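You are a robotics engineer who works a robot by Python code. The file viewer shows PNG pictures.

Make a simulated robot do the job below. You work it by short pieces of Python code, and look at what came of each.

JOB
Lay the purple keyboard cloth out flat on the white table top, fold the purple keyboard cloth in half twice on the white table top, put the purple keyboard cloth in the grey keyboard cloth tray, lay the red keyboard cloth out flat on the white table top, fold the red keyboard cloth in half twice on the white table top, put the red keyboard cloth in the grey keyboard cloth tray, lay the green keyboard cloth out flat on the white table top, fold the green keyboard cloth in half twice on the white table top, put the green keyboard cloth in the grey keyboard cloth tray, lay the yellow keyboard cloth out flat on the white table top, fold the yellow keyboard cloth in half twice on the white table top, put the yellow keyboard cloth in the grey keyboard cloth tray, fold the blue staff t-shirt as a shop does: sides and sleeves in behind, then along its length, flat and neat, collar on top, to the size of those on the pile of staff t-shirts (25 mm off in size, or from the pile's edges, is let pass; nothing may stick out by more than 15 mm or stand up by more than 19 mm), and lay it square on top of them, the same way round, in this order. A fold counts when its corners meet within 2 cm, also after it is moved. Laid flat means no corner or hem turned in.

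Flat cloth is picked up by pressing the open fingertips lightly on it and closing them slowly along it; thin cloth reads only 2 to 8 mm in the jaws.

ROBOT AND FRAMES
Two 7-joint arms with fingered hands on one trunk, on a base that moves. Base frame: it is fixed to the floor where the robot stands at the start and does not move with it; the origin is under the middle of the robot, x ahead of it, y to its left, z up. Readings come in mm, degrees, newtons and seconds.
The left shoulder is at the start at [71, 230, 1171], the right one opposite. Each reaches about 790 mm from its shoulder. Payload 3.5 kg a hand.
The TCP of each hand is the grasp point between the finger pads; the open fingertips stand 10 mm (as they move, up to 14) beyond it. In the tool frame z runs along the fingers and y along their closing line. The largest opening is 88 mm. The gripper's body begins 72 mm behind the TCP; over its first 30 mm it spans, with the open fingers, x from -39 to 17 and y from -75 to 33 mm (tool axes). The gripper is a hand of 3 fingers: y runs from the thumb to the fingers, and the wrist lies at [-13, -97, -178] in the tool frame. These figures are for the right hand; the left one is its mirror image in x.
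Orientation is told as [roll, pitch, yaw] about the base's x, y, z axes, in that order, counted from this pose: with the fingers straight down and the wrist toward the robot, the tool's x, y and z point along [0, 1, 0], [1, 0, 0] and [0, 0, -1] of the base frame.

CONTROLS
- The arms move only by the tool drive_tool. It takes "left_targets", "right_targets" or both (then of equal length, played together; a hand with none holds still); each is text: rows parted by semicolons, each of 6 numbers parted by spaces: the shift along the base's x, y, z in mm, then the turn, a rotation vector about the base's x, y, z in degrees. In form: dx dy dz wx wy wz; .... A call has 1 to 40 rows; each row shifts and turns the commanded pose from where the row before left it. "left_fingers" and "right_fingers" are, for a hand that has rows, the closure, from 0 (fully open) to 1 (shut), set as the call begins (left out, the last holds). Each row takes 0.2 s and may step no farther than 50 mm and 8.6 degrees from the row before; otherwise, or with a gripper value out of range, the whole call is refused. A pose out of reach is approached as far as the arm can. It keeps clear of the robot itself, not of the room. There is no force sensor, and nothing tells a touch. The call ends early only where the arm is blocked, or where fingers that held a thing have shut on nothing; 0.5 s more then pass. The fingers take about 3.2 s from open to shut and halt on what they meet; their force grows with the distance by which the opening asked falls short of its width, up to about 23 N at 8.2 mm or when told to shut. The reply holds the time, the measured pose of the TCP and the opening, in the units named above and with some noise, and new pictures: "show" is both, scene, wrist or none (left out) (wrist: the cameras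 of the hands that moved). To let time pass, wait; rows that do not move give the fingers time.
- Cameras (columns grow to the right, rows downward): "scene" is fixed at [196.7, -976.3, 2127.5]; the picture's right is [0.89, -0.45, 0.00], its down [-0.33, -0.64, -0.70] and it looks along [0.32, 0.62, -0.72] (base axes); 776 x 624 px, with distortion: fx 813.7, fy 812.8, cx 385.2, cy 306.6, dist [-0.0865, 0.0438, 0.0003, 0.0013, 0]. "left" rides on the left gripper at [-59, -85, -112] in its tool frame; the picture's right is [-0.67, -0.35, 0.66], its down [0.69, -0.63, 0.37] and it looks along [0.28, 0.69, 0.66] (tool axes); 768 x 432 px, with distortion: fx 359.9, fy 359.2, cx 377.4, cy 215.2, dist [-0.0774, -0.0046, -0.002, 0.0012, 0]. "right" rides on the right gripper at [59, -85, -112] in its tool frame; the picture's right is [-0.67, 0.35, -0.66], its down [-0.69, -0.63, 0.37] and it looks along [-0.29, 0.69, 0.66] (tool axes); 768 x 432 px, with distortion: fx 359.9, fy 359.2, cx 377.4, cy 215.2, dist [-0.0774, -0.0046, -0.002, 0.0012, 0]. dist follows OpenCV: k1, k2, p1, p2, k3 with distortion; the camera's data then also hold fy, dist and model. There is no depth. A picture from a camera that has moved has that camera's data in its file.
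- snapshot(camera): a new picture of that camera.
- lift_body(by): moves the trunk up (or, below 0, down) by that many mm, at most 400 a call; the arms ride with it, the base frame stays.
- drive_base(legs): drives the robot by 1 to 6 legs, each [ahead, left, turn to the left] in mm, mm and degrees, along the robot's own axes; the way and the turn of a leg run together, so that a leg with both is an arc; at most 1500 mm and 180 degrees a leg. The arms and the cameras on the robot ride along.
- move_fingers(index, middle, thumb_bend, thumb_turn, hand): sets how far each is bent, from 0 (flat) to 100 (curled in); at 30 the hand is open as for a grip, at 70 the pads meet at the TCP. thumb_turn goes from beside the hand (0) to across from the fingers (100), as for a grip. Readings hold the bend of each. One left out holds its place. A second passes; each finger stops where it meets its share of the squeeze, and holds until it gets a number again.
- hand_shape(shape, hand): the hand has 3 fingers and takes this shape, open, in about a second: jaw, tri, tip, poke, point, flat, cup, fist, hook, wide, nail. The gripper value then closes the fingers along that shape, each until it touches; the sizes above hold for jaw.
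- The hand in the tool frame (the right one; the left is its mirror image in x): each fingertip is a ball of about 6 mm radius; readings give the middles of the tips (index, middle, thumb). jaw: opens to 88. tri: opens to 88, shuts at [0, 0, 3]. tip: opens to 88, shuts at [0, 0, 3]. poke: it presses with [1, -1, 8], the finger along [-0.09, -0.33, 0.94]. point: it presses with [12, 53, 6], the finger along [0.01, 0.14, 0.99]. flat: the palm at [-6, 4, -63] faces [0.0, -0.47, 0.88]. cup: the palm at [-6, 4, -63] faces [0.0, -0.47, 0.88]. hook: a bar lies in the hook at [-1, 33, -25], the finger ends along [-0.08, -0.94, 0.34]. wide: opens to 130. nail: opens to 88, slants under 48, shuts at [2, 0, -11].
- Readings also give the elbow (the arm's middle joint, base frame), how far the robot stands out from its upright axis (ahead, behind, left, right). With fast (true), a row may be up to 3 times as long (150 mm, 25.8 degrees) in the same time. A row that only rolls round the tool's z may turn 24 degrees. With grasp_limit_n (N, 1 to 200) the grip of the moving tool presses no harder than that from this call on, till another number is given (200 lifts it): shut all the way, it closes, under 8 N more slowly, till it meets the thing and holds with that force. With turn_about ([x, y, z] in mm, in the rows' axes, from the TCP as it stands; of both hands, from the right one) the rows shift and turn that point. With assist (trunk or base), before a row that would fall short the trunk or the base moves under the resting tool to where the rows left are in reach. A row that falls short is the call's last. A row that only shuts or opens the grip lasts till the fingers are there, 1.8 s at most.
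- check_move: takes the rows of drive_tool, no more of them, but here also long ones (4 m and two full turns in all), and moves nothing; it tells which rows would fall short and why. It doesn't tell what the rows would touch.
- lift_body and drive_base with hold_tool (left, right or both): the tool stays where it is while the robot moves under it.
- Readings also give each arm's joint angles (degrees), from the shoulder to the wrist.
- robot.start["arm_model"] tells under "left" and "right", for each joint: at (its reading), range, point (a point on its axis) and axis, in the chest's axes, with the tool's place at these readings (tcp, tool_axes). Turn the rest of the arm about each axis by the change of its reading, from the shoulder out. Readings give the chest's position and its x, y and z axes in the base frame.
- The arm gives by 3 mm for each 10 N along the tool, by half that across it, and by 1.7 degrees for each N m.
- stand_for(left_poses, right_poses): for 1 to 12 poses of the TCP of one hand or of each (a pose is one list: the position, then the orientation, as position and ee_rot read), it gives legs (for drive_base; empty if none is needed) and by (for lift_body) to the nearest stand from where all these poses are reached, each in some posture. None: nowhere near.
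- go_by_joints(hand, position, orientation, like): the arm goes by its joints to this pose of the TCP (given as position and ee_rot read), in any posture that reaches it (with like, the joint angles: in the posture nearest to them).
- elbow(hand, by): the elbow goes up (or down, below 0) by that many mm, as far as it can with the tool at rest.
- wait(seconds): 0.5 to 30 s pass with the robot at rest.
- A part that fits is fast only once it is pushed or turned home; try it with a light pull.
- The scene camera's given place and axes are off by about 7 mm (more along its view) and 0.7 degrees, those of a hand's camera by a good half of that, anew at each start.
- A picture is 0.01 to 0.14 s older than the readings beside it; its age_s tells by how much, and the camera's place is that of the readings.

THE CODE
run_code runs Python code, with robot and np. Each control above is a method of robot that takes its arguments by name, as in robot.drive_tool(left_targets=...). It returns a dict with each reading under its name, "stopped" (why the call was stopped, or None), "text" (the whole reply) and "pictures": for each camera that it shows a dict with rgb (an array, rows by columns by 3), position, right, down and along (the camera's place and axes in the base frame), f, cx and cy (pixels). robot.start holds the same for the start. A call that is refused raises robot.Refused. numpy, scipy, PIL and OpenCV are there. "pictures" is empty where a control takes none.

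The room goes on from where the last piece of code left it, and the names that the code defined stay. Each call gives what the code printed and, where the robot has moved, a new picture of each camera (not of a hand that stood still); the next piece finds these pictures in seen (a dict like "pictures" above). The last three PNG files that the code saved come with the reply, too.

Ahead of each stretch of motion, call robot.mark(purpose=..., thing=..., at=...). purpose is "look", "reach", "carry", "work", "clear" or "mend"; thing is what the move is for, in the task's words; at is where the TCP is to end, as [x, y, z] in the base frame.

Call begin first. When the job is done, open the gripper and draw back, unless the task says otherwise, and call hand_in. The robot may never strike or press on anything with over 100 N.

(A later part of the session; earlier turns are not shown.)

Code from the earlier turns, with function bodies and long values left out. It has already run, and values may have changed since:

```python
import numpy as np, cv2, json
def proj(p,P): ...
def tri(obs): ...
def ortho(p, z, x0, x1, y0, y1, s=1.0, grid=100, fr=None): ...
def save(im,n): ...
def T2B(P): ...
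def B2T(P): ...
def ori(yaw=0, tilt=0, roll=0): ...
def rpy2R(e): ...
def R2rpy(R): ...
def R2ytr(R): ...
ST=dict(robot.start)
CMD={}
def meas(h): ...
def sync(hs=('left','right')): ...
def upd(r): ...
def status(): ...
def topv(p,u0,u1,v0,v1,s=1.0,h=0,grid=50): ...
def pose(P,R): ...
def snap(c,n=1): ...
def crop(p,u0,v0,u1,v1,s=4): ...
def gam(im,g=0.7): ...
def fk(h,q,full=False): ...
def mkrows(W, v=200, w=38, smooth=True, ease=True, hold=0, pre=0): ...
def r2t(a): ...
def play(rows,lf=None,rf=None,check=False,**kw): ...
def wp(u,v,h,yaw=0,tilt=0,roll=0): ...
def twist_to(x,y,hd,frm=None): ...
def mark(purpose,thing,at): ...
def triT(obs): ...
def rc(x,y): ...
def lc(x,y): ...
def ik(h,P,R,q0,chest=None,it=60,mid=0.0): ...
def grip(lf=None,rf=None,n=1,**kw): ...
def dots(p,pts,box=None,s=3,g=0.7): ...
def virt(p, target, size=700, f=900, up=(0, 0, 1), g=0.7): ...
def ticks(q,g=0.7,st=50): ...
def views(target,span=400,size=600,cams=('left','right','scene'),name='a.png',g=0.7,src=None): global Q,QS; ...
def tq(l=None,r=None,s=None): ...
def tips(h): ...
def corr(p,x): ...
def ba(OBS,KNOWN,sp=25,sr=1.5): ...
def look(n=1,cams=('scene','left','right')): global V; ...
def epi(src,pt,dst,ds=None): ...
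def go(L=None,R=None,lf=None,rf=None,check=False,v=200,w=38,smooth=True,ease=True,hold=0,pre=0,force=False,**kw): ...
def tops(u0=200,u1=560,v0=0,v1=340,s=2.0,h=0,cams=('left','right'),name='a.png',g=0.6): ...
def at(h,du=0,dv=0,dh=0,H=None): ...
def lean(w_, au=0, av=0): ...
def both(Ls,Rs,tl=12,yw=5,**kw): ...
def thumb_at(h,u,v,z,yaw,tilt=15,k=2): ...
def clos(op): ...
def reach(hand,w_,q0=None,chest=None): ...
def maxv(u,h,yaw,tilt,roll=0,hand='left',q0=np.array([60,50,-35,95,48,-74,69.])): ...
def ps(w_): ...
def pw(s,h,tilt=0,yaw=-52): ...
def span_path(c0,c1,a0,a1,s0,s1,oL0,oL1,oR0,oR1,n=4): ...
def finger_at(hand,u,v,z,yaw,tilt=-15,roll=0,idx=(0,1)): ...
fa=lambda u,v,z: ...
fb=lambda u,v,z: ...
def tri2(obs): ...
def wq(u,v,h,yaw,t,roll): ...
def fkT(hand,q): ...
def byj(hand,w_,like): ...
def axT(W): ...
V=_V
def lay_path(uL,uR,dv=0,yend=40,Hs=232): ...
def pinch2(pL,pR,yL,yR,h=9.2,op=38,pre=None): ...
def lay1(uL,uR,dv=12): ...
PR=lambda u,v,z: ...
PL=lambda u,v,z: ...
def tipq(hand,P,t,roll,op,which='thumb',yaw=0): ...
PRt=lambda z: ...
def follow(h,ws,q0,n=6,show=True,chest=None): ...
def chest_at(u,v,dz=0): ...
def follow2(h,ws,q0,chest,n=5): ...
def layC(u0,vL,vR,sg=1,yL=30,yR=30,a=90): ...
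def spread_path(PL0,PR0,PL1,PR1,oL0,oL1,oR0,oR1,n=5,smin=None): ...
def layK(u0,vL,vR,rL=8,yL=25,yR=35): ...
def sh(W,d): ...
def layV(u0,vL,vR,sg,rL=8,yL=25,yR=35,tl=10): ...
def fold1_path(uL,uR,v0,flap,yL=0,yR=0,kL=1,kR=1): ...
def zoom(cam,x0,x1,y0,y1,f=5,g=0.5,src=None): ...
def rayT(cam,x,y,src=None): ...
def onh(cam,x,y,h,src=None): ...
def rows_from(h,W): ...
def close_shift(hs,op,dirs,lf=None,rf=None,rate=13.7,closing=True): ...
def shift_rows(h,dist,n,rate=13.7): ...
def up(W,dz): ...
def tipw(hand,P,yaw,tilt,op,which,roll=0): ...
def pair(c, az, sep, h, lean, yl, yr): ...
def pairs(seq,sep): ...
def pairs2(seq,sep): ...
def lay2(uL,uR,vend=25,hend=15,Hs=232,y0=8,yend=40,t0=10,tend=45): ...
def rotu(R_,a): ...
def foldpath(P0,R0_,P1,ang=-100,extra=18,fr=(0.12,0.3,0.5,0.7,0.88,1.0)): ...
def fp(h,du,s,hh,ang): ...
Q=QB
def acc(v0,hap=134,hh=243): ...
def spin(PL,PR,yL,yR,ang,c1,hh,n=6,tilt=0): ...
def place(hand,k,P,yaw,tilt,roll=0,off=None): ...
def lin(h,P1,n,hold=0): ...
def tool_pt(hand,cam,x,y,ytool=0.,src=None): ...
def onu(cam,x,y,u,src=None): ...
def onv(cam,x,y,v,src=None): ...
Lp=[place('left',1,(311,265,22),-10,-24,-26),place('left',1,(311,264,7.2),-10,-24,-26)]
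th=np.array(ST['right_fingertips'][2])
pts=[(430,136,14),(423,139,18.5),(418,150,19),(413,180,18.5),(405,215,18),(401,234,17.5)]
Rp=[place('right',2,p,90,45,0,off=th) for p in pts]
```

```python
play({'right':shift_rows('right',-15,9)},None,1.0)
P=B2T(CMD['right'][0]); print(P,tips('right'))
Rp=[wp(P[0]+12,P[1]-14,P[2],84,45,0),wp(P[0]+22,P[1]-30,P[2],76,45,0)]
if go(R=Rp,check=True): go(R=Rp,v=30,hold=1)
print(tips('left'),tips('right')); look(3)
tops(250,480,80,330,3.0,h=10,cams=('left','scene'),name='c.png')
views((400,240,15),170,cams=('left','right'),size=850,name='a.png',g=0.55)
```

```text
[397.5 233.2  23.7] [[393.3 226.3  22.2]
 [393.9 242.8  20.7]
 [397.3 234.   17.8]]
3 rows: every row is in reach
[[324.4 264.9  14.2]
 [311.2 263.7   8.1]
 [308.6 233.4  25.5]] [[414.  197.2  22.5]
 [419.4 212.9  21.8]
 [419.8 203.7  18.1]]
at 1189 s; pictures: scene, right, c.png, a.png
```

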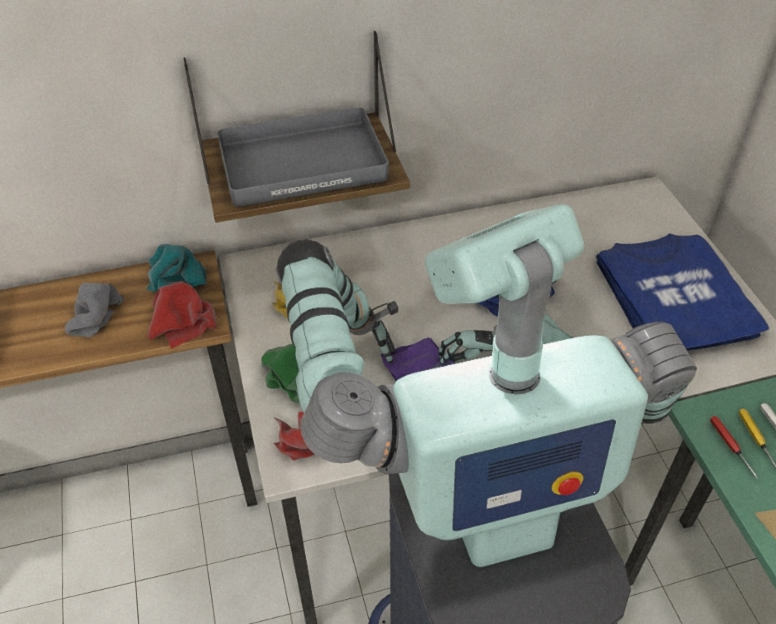

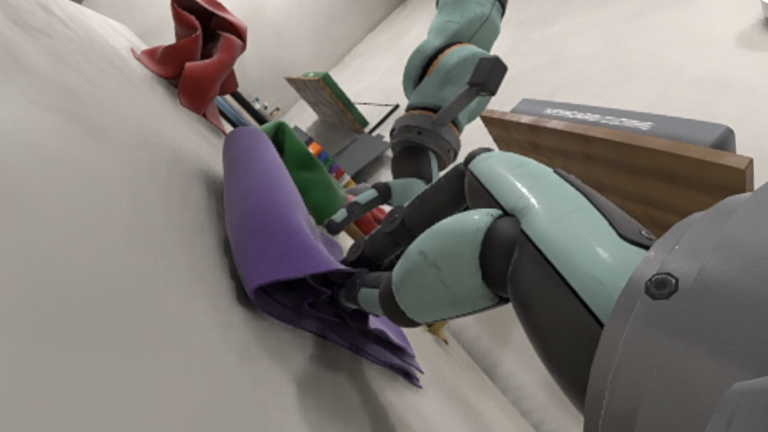

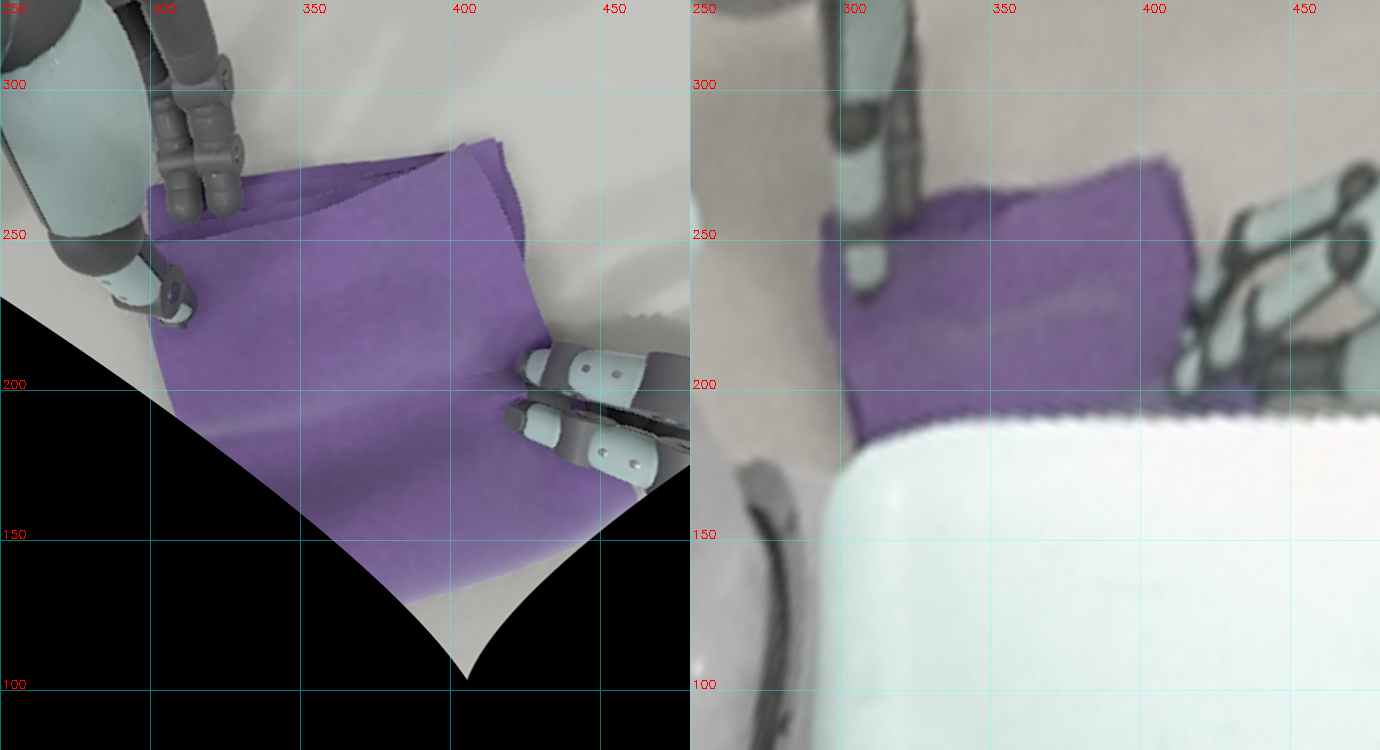

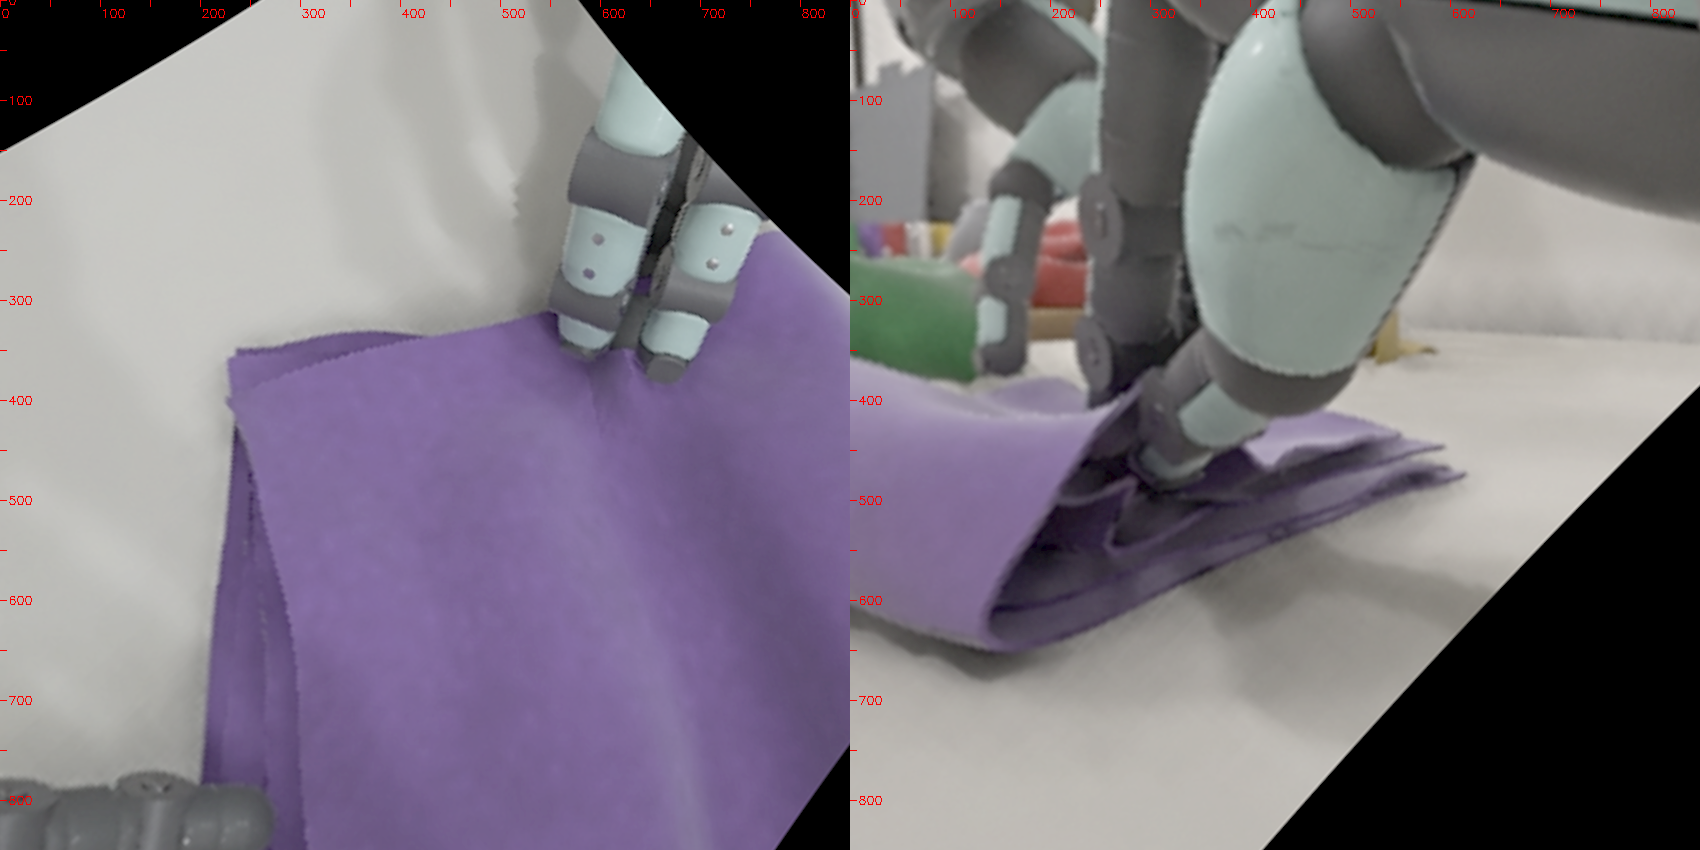

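```python
print('loop',tq(l=(765,232),r=(140,610)),'L4',tq(l=(228,402),r=(550,432)),'L3',tq(l=(229,357),r=(595,447)))
go(R=at('right',3,-2,-2),v=20)
r=upd(robot.move_fingers(hand='right',index=50,middle=50,thumb_bend=70))
go(R=[at('right',9,-2,-1),at('right',16,-4,0)],v=20,hold=1)
print(tips('right')); look(3)
tops(250,480,80,330,3.0,h=10,cams=('left','scene'),name='c.png')
views((410,240,15),150,cams=('left','right'),size=850,name='a.png',g=0.55)
```

```text
loop (array([456.1, 160.2,  12.2]), [8.0, 8.0]) L4 (array([401.5, 279.9,  10.4]), [2.4, 2.4]) L3 (array([413. , 282.2,   8.6]), [2.9, 2.9])
[[404.8 199.6  47.9]
 [418.2 210.8  39.6]
 [441.  198.   14.9]]
at 1192 s; pictures: scene, right, c.png, a.png
```

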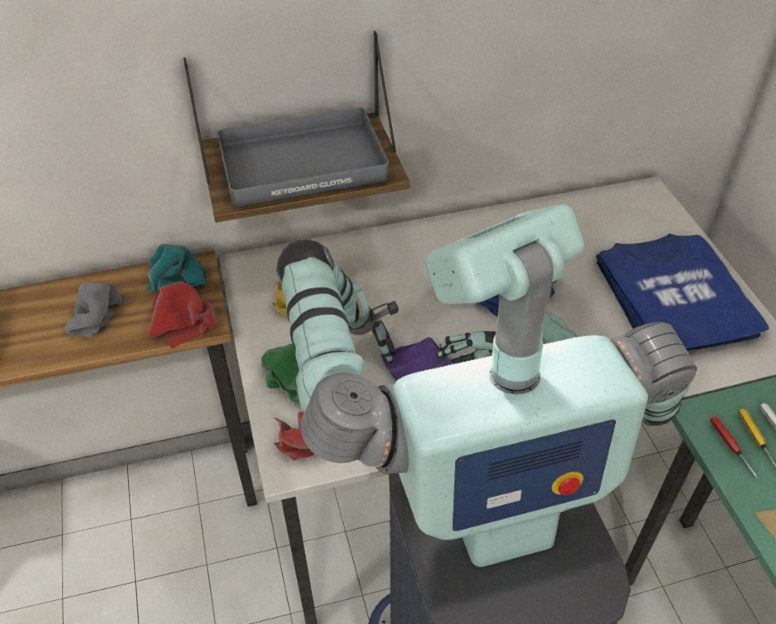

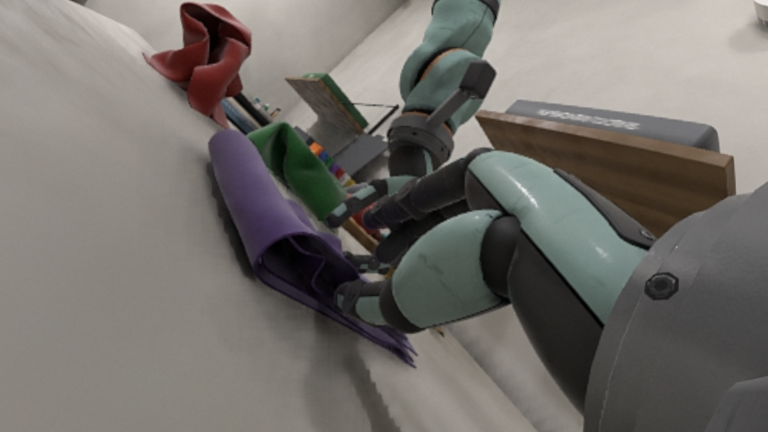

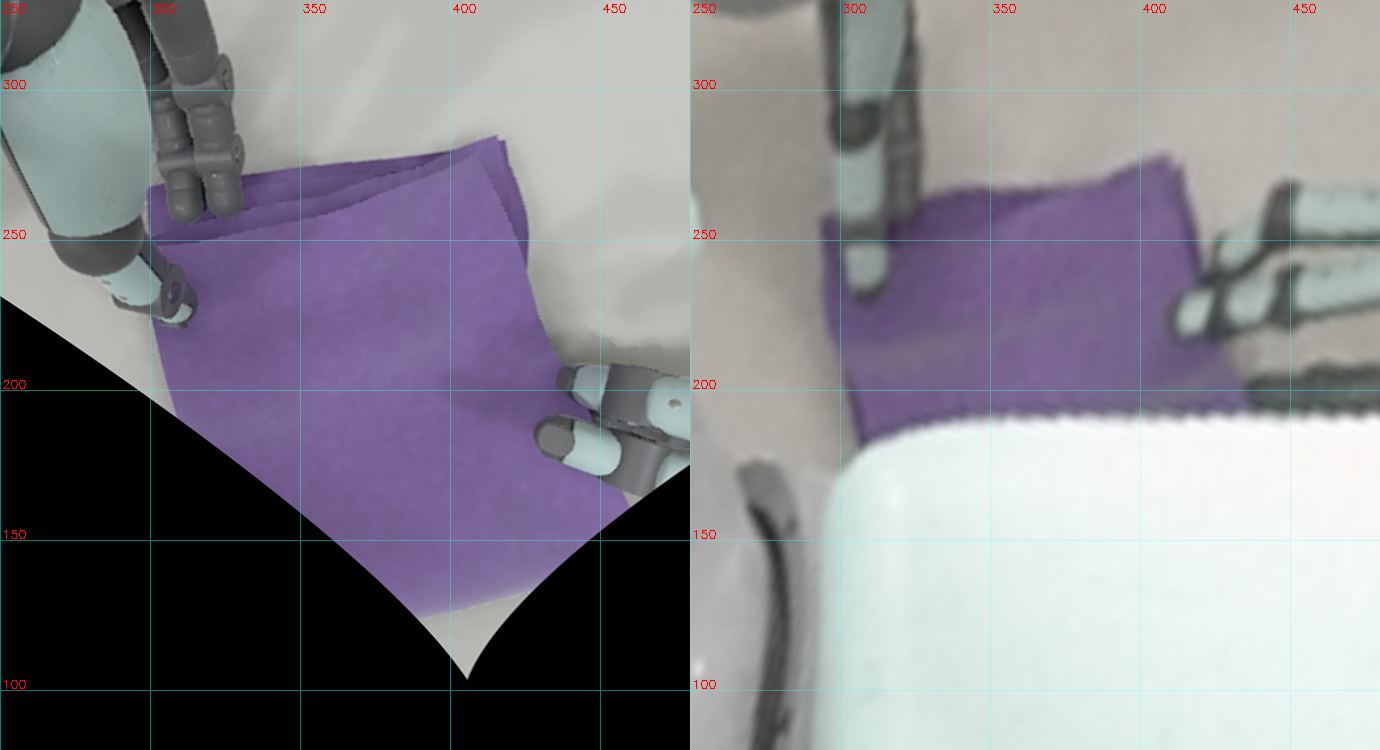

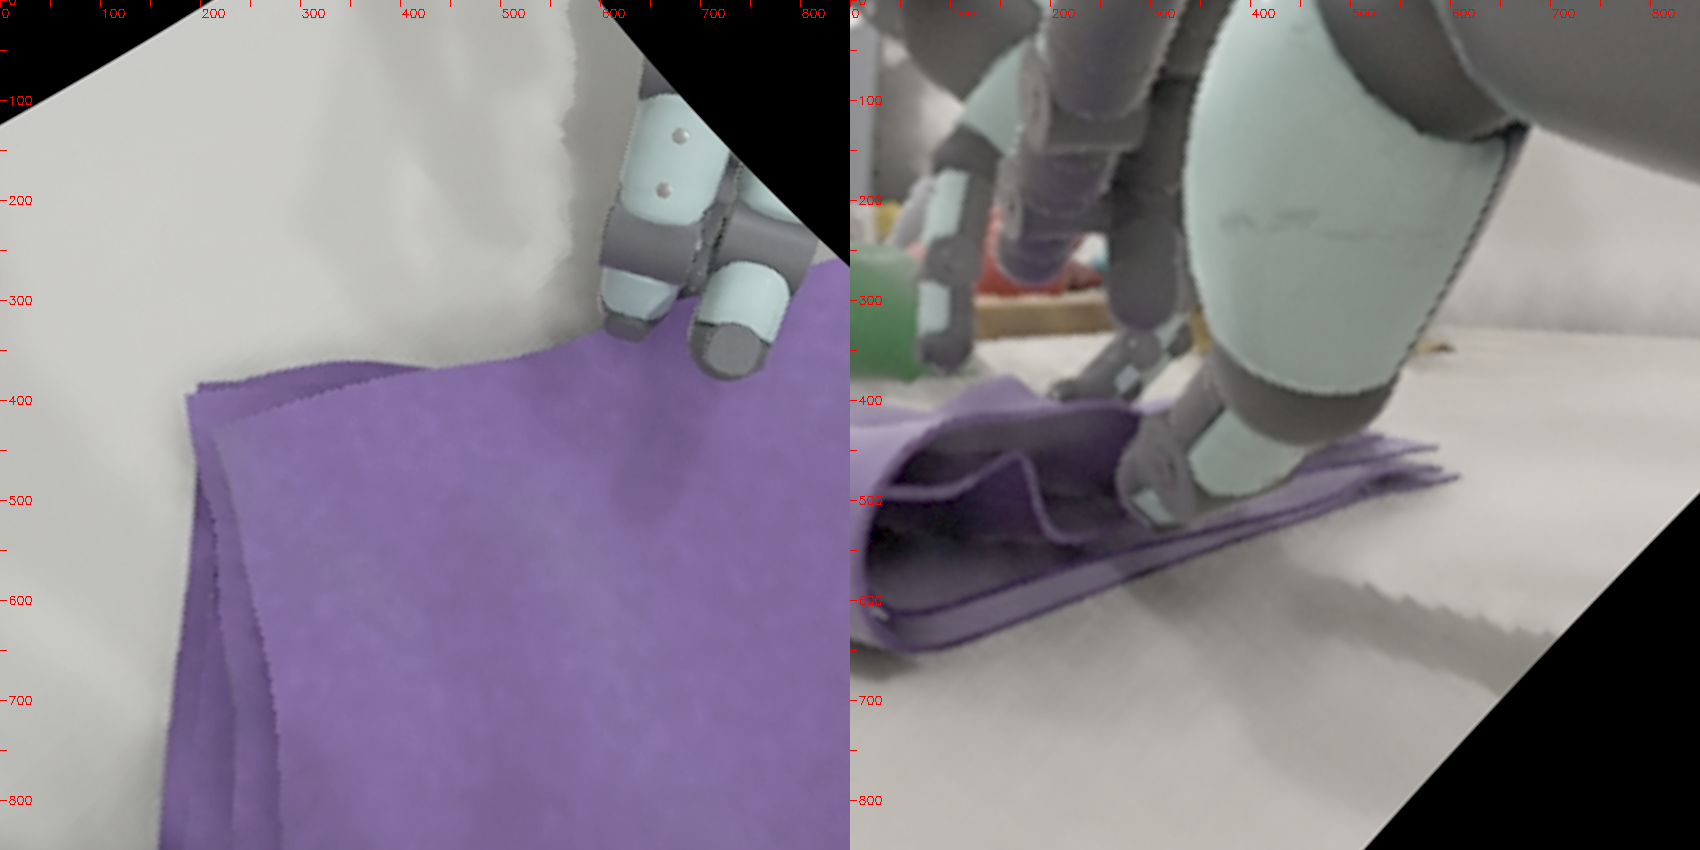

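```python
mark('clear','purple keyboard cloth',(470,190,85))
L=[at('left',0,1,10),wp(290,255,55,-15,-15,-18),wp(280,205,95,-30,0,-8)]
R=[at('right',16,0,3),wp(470,195,55,72,30,0),wp(465,185,95,70,10,0)]
if go(L=L,R=R,check=True): go(L=L,R=R,v=[40,100,120],hold=1)
r=upd(robot.wait(seconds=1.5))
status(); look(3)
tops(260,490,80,320,3.0,h=8,name='c.png')
views((412,275,8),70,cams=('left','right'),size=700,name='a.png',g=0.55)
```

```text
7 rows: every row is in reach
left T [280.5 205.   95.2] ytr [-29.9   0.2  -8.1] open 22.2 err [ 0.5 -0.   0.2] elbow [ 41.9  97.6 509. ] q [ 109.   43. -133.  115.   17.  -31.  138.]
right T [464.4 185.2  95.5] ytr [70.1 10.   0.1] open 20.4 err [-0.6  0.2  0.5] elbow [809.3 -30.1 270. ] q [ 39.  54. -48. 112.  89. -52.  -7.]
t 1196.4 base [ 357.7 -242.2] 0.0 chest [ 358.8 -240.9  413. ] bow 5.5 [-269.0, 185.0] stopped None
at 1196 s; pictures: scene, right, left, c.png, a.png
```

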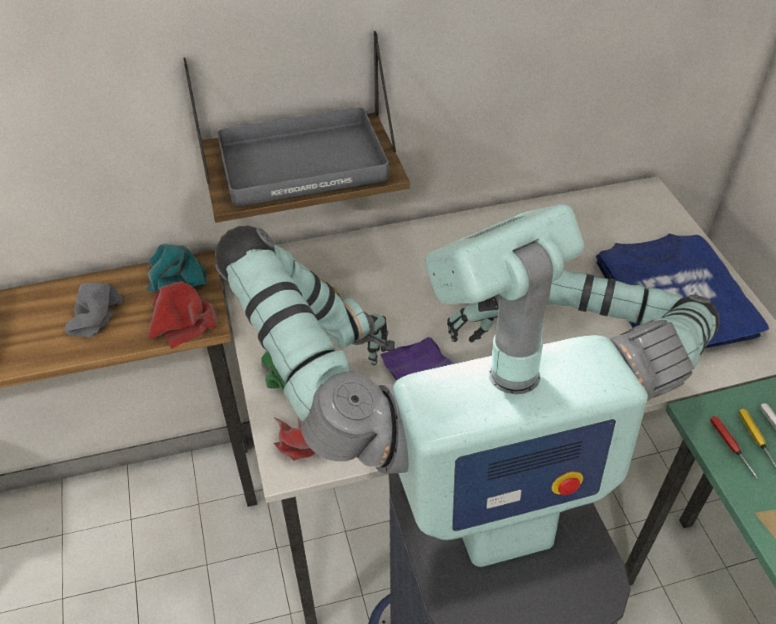

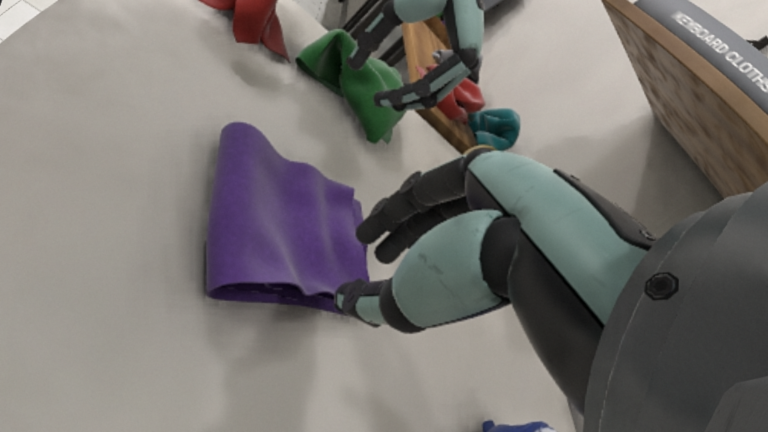

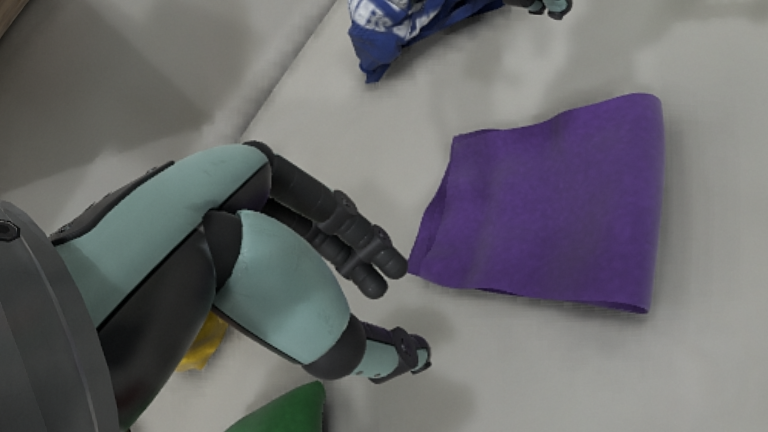

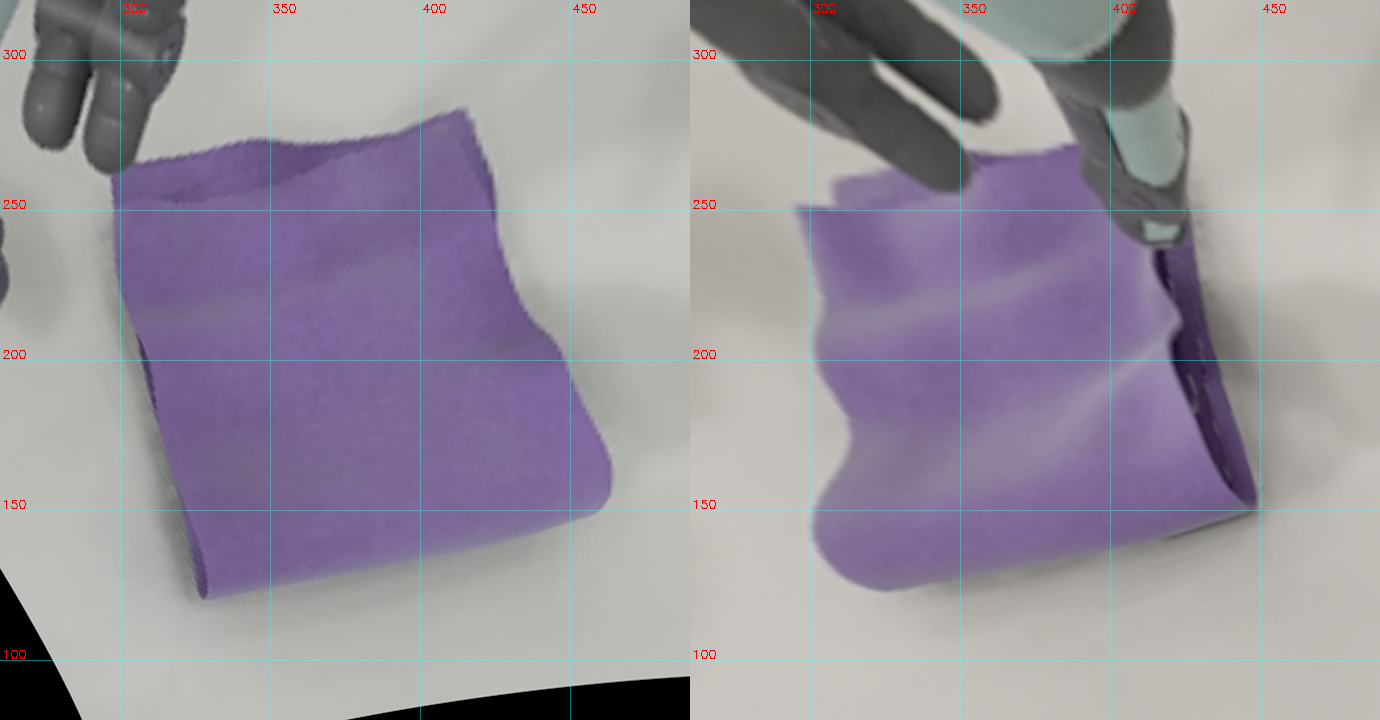

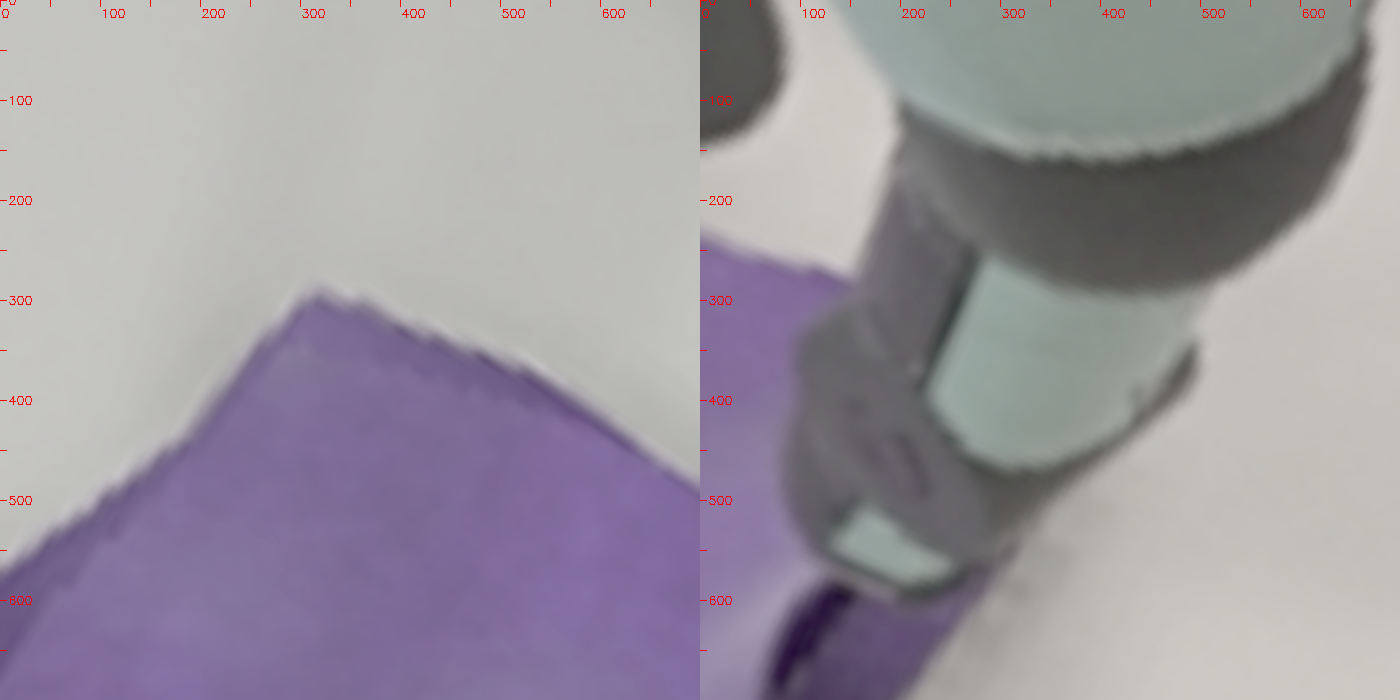

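```python
L=[wp(350,195,60,-15,15,0),wp(377,198,32,-10,25,0)]
R=[wp(400,230,60,75,0,0),wp(366,247,24,75,0,0)]
mark('work','purple keyboard cloth',(395,134,13))
if go(L=L,R=R,check=True):
    go(L=L,R=R,lf=1.0,rf=1.0,v=110,hold=2)
    go(R=at('right',H=10.8),v=35)
    print(tips('left'),tips('right'))
    go(L=[wp(379,192,15,-10,25,0),wp(383,178,13.5,-10,25,0),wp(395,134,13,-10,25,0)],v=[45,40,40],hold=1)
print(tips('left'),tips('right')); look(3)
tops(260,490,80,320,3.0,h=8,name='c.png')
```

```text
6 rows: every row is in reach
[[383.7 199.4  31.3]
 [368.2 200.9  30.7]
 [376.1 193.1  29. ]] [[362.9 240.8  10.7]
 [364.5 257.4   9.4]
 [360.3 249.6  12.1]]
[[400.  131.5  10.1]
 [385.8 136.   11. ]
 [393.  133.3  13.3]] [[363.5 241.1  10.7]
 [364.4 256.6  10.5]
 [359.1 248.7  12. ]]
at 1204 s; pictures: scene, right, left, c.png
```

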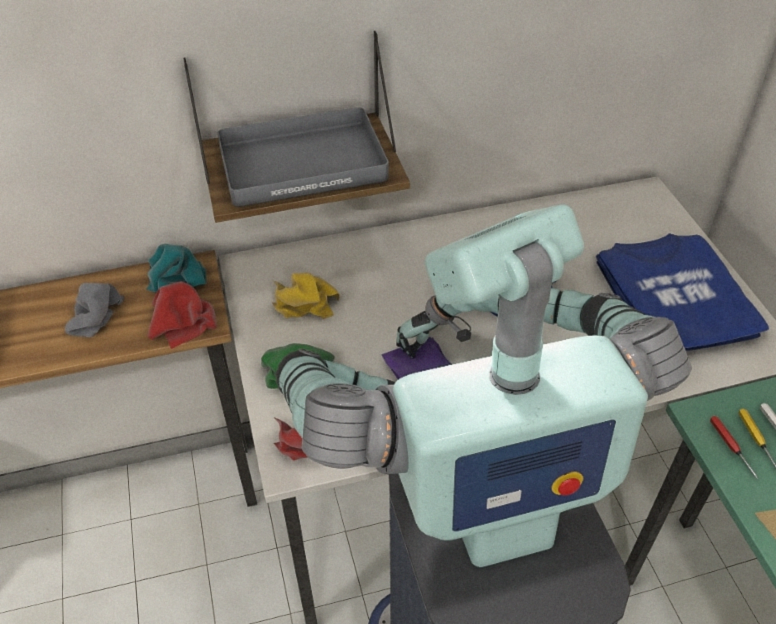

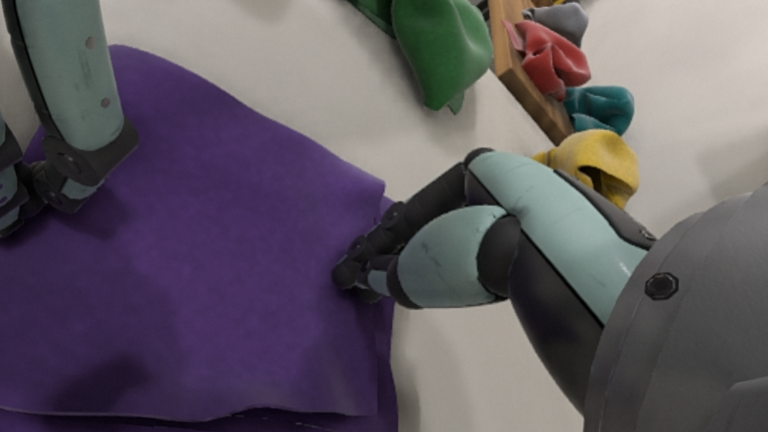

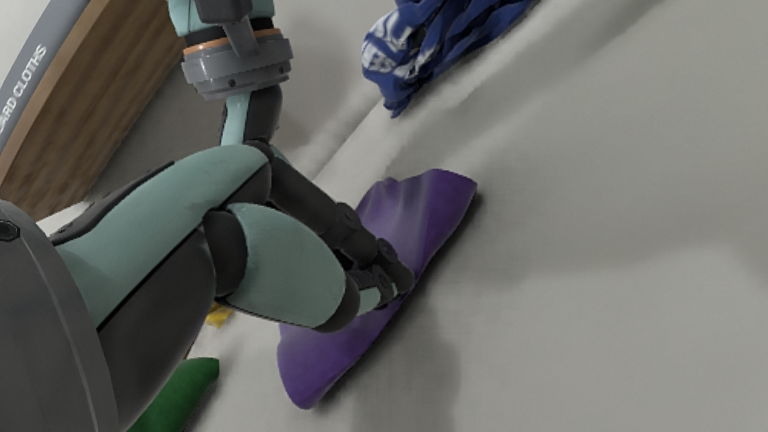

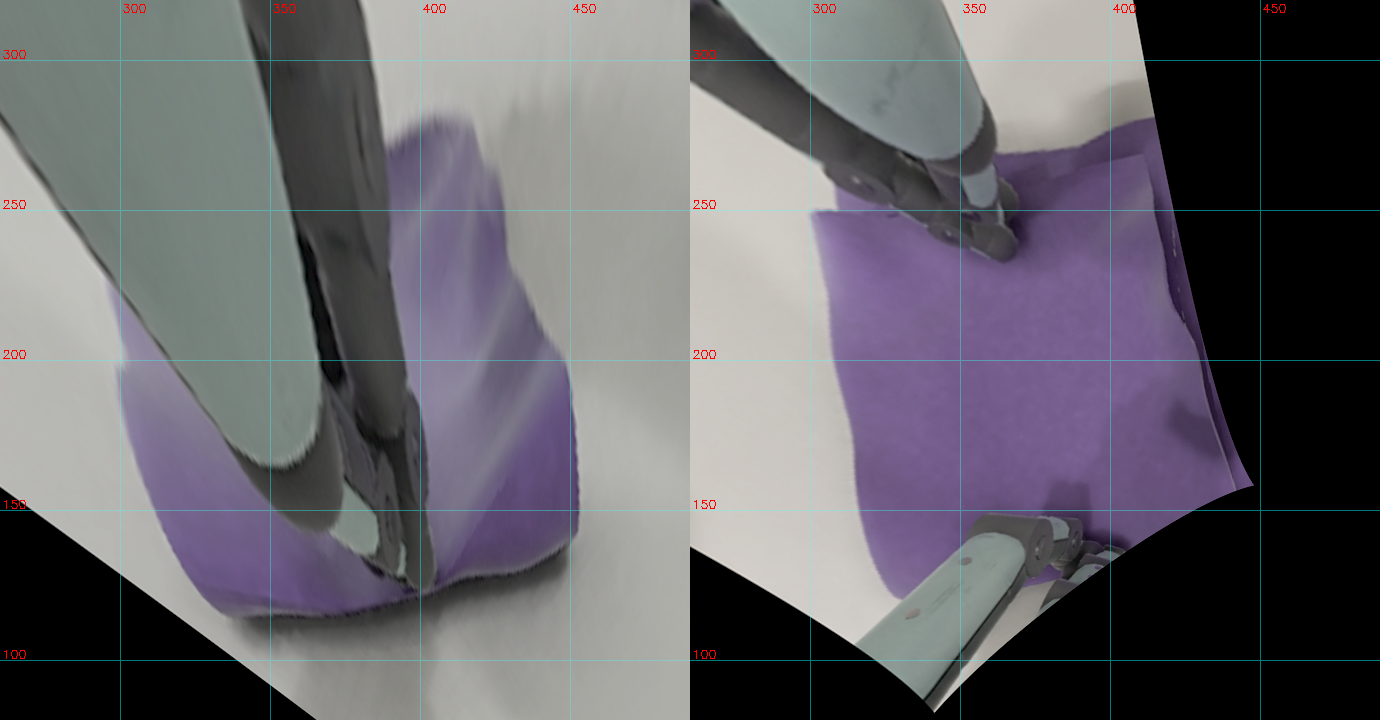

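```python
mark('carry','purple keyboard cloth',(384,10,10))
go(L=at('left',0,0,-1.5),R=at('right',0,0,-1.2),v=20)
c0={h:CMD[h] for h in CMD}; 
r=upd(robot.drive_base(legs=[[-105,-22,0]])); 
hL,hR=B2T(c0['left'][0])[2],B2T(c0['right'][0])[2]; sync(); status()
PL=B2T(CMD['left'][0]); PR=B2T(CMD['right'][0]); print(PL,PR,hL,hR)
def spin2(PL,PR,oL0,oL1,oR0,oR1,ang,c1,n=6):
    PL=np.array(PL,float);PR=np.array(PR,float); c0=(PL+PR)[:2]/2; L=[];R=[]
    for k in range(1,n+1):
        t=k/n; a=np.radians(ang*t); M=np.array([[np.cos(a),-np.sin(a)],[np.sin(a),np.cos(a)]]); c=c0+(np.array(c1)-c0)*t
        L.append(wp(*(c+M@(PL[:2]-c0)),PL[2],*(np.array(oL0)*(1-t)+np.array(oL1)*t))); R.append(wp(*(c+M@(PR[:2]-c0)),PR[2],*(np.array(oR0)*(1-t)+np.array(oR1)*t)))
    return L,R
L,R=spin2((*PL[:2],hL),(*PR[:2],hR),(-10,25,0),(-114,10,0),(75,0,0),(-29,0,0),-104,(384,10))
for a,b in zip(L,R): print(B2T(a[0]).round(),B2T(b[0]).round())
go(L=L,R=R,v=90,w=26,check=True)
```

```text
left T [416.9  29.4  12. ] ytr [-10.2  24.9   0.1] open 0.0 err [0. 0. 0.] elbow [123.7 -44.6 243. ] q [  61.   18. -104.  106.   25. -113.  149.]
right T [386.8 142.4  10.9] ytr [75.3  0.2  0. ] open 0.0 err [0. 0. 0.] elbow [696.  -59.9 240. ] q [ 53.  27. -58.  77.  87. -58. -14.]
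t 1207.0 base [ 378.9 -348.2] 0.0 chest [ 380.7 -345.9  412.9] bow 5.5 [-269.0, 186.0] stopped None
[416.9  29.4  12. ] [386.8 142.4  10.9] 11.500000000000114 9.599999999999909
[396.  15.  12.] [401. 132.  10.]
[376.   6.  12.] [416. 116.  10.]
[358.   1.  12.] [428.  95.  10.]
[342.   1.  12.] [437.  69.  10.]
[331.   4.  12.] [443.  41.  10.]
[326.   9.  12.] [442.  11.  10.]
22 rows: every row is in reach
at 1207 s; pictures: scene, right, left
```

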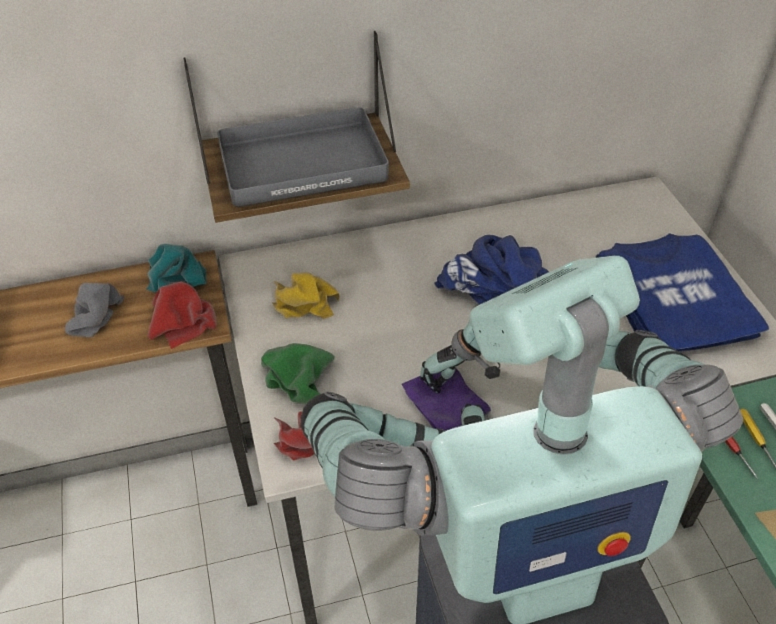

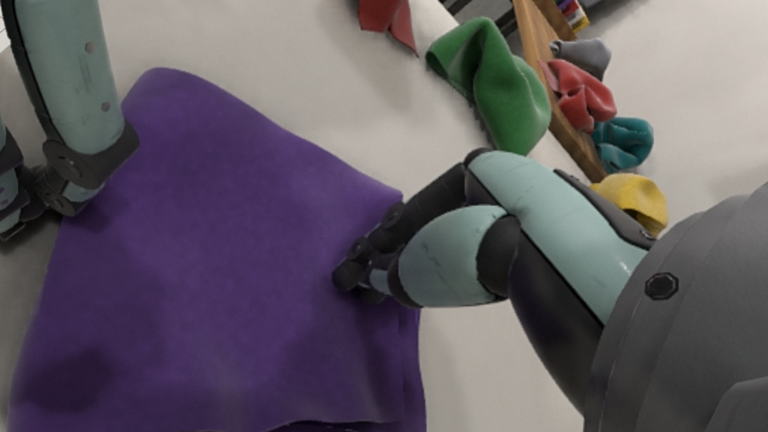

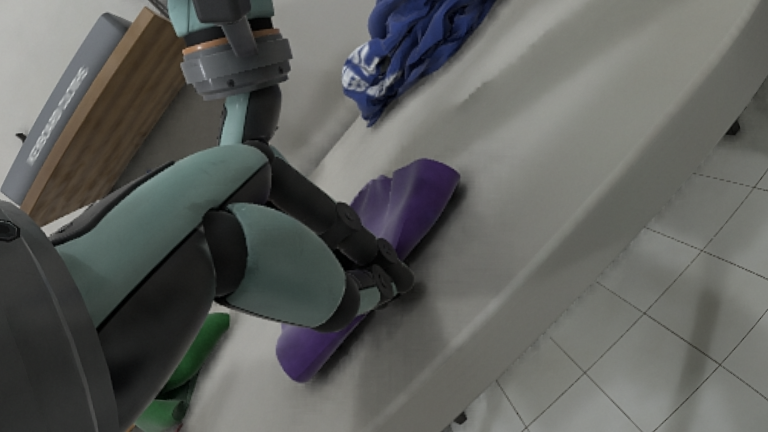

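```python
look(3); tops(280,510,-10,220,3.0,h=8,cams=('right','scene'),name='c.png'); print(tips('left'),tips('right'))
```

```text
[[421.8  27.5   8.6]
 [407.5  32.    9.5]
 [414.8  29.3  11.8]] [[387.2 138.1   8.9]
 [386.6 153.5  10.1]
 [381.  146.   10.8]]
at 1210 s; pictures: c.png
```

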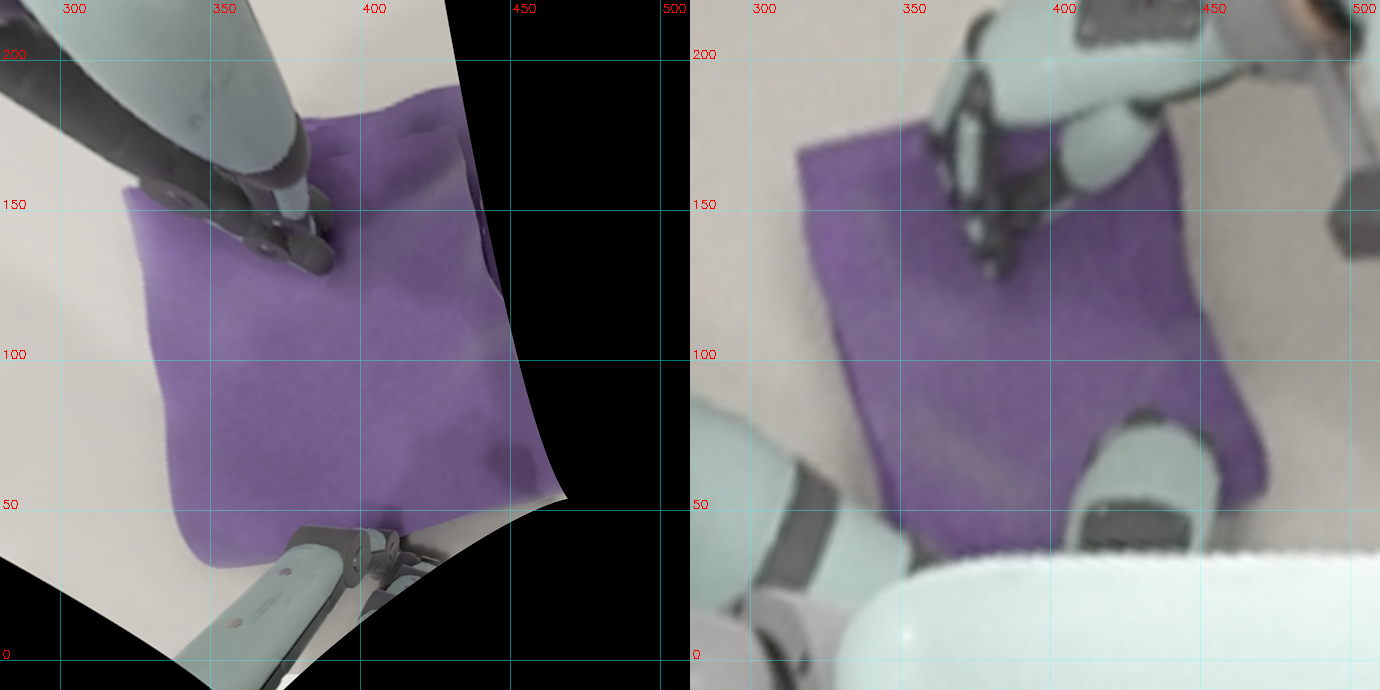

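```python
go(L=[wp(417,28,34,-10,22,0),wp(408,58,34,-10,15,0),wp(407,64,10.5,-10,12,0)],v=[70,90,50],hold=1)
print(tips('left'),tips('right'))
L,R=spin2((407,64,10.5),(386.8,142.4,9.4),(-10,12,0),(-114,8,0),(75,0,0),(-29,0,0),-104,(388,15))
if go(L=L,R=R,v=90,w=26,check=True): go(L=L,R=R,v=90,w=26,hold=1)
status(); look(3); tops(280,510,-80,120,3.0,h=8,name='c.png')
```

```text
[[411.3  60.9  10.8]
 [399.1  67.9   8.6]
 [404.   64.   11.8]] [[387.  138.    9.4]
 [386.4 153.5  10.6]
 [380.8 145.9  11.3]]
22 rows: every row is in reach
left T [346.9  15.2  12.1] ytr [-114.2    8.2    0.2] open 0.0 err [-0.6  0.5  1.6] elbow [ 42.6  -8.5 367. ] q [  80.   39. -110.   92.  -42.   33.   76.]
right T [427.9  15.1  10.9] ytr [-28.9   0.2   0.1] open 0.0 err [-0.6 -0.2  1.5] elbow [ 599.2 -262.   111. ] q [  10.    0.  -44.  108.   10. -124.  110.]
t 1219.7 base [ 378.9 -348.1] 0.0 chest [ 379.4 -346.3  412.6] bow 5.4 [-269.0, 186.0] stopped None
at 1221 s; pictures: scene, right, left, c.png
```

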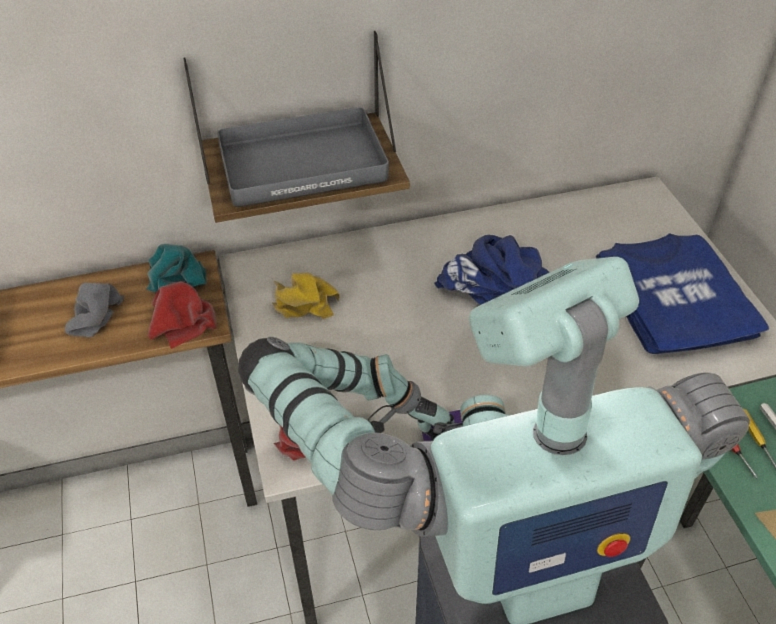

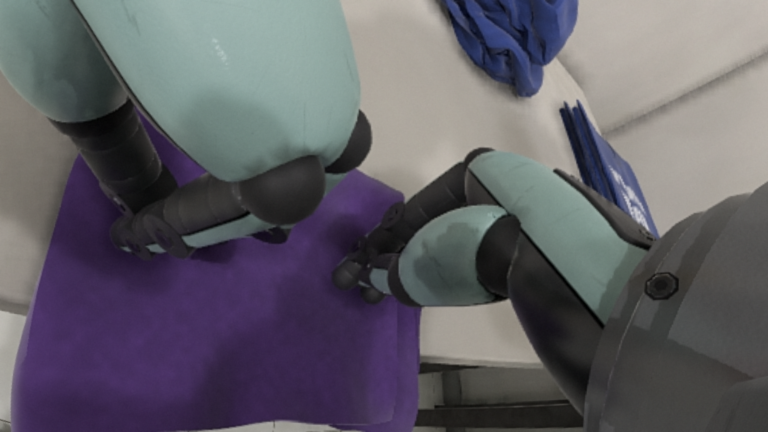

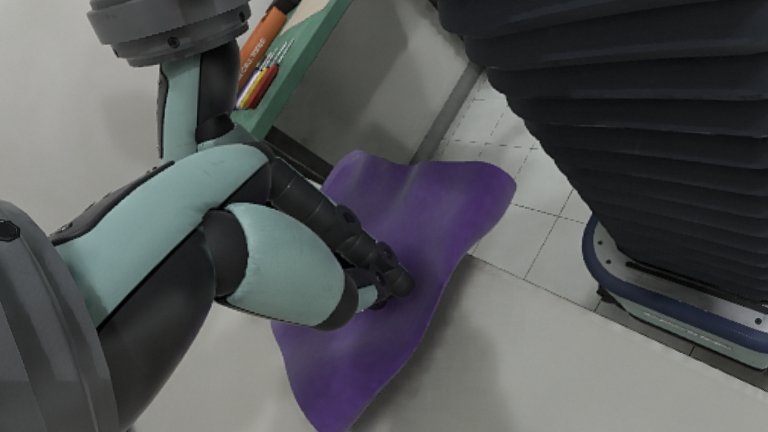

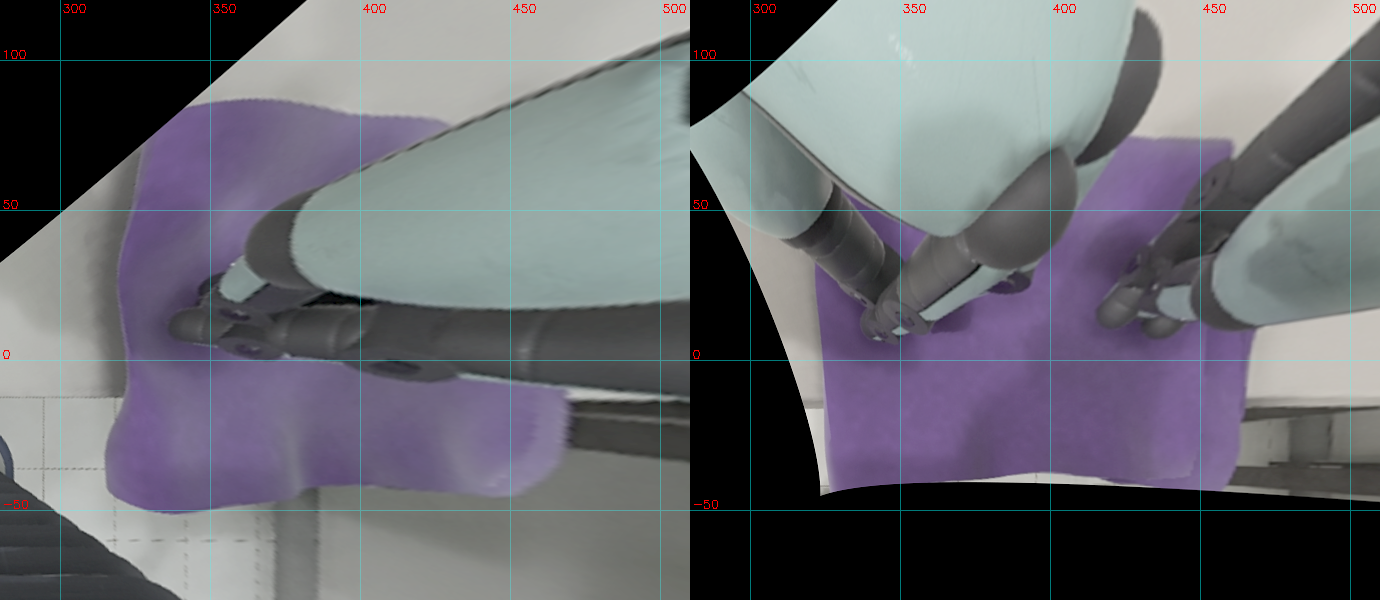

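```python
mark('reach','purple keyboard cloth',(438,-23,6))
R=[at('right',0,0,18),wp(460,5,60,0,10,0),wp(490,-25,60,35,30,0)]
if go(R=R,check=True): go(R=R,v=[50,120,120],rf=None,hold=1)
look(4); views((452,-38,5),70,cams=('left','right'),size=800,name='a.png',g=0.55); status()
```

```text
11 rows: every row is in reach
left T [347.6  15.1  12. ] ytr [-114.2    8.1    0.1] open 0.0 err [0.  0.4 1.5] elbow [ 43.6  -8.3 367. ] q [  80.   39. -110.   92.  -42.   33.   76.]
right T [490.4 -25.5  59.8] ytr [34.9 29.8  0. ] open 0.0 err [ 0.4 -0.5 -0.2] elbow [ 863.8 -242.5  243. ] q [ 16.  60. -67. 134. -24. -48.  91.]
t 1224.3 base [ 378.9 -348.1] 0.0 chest [ 380.9 -346.5  413.4] bow 5.4 [-269.0, 186.0] stopped None
at 1226 s; pictures: scene, right, a.png
```

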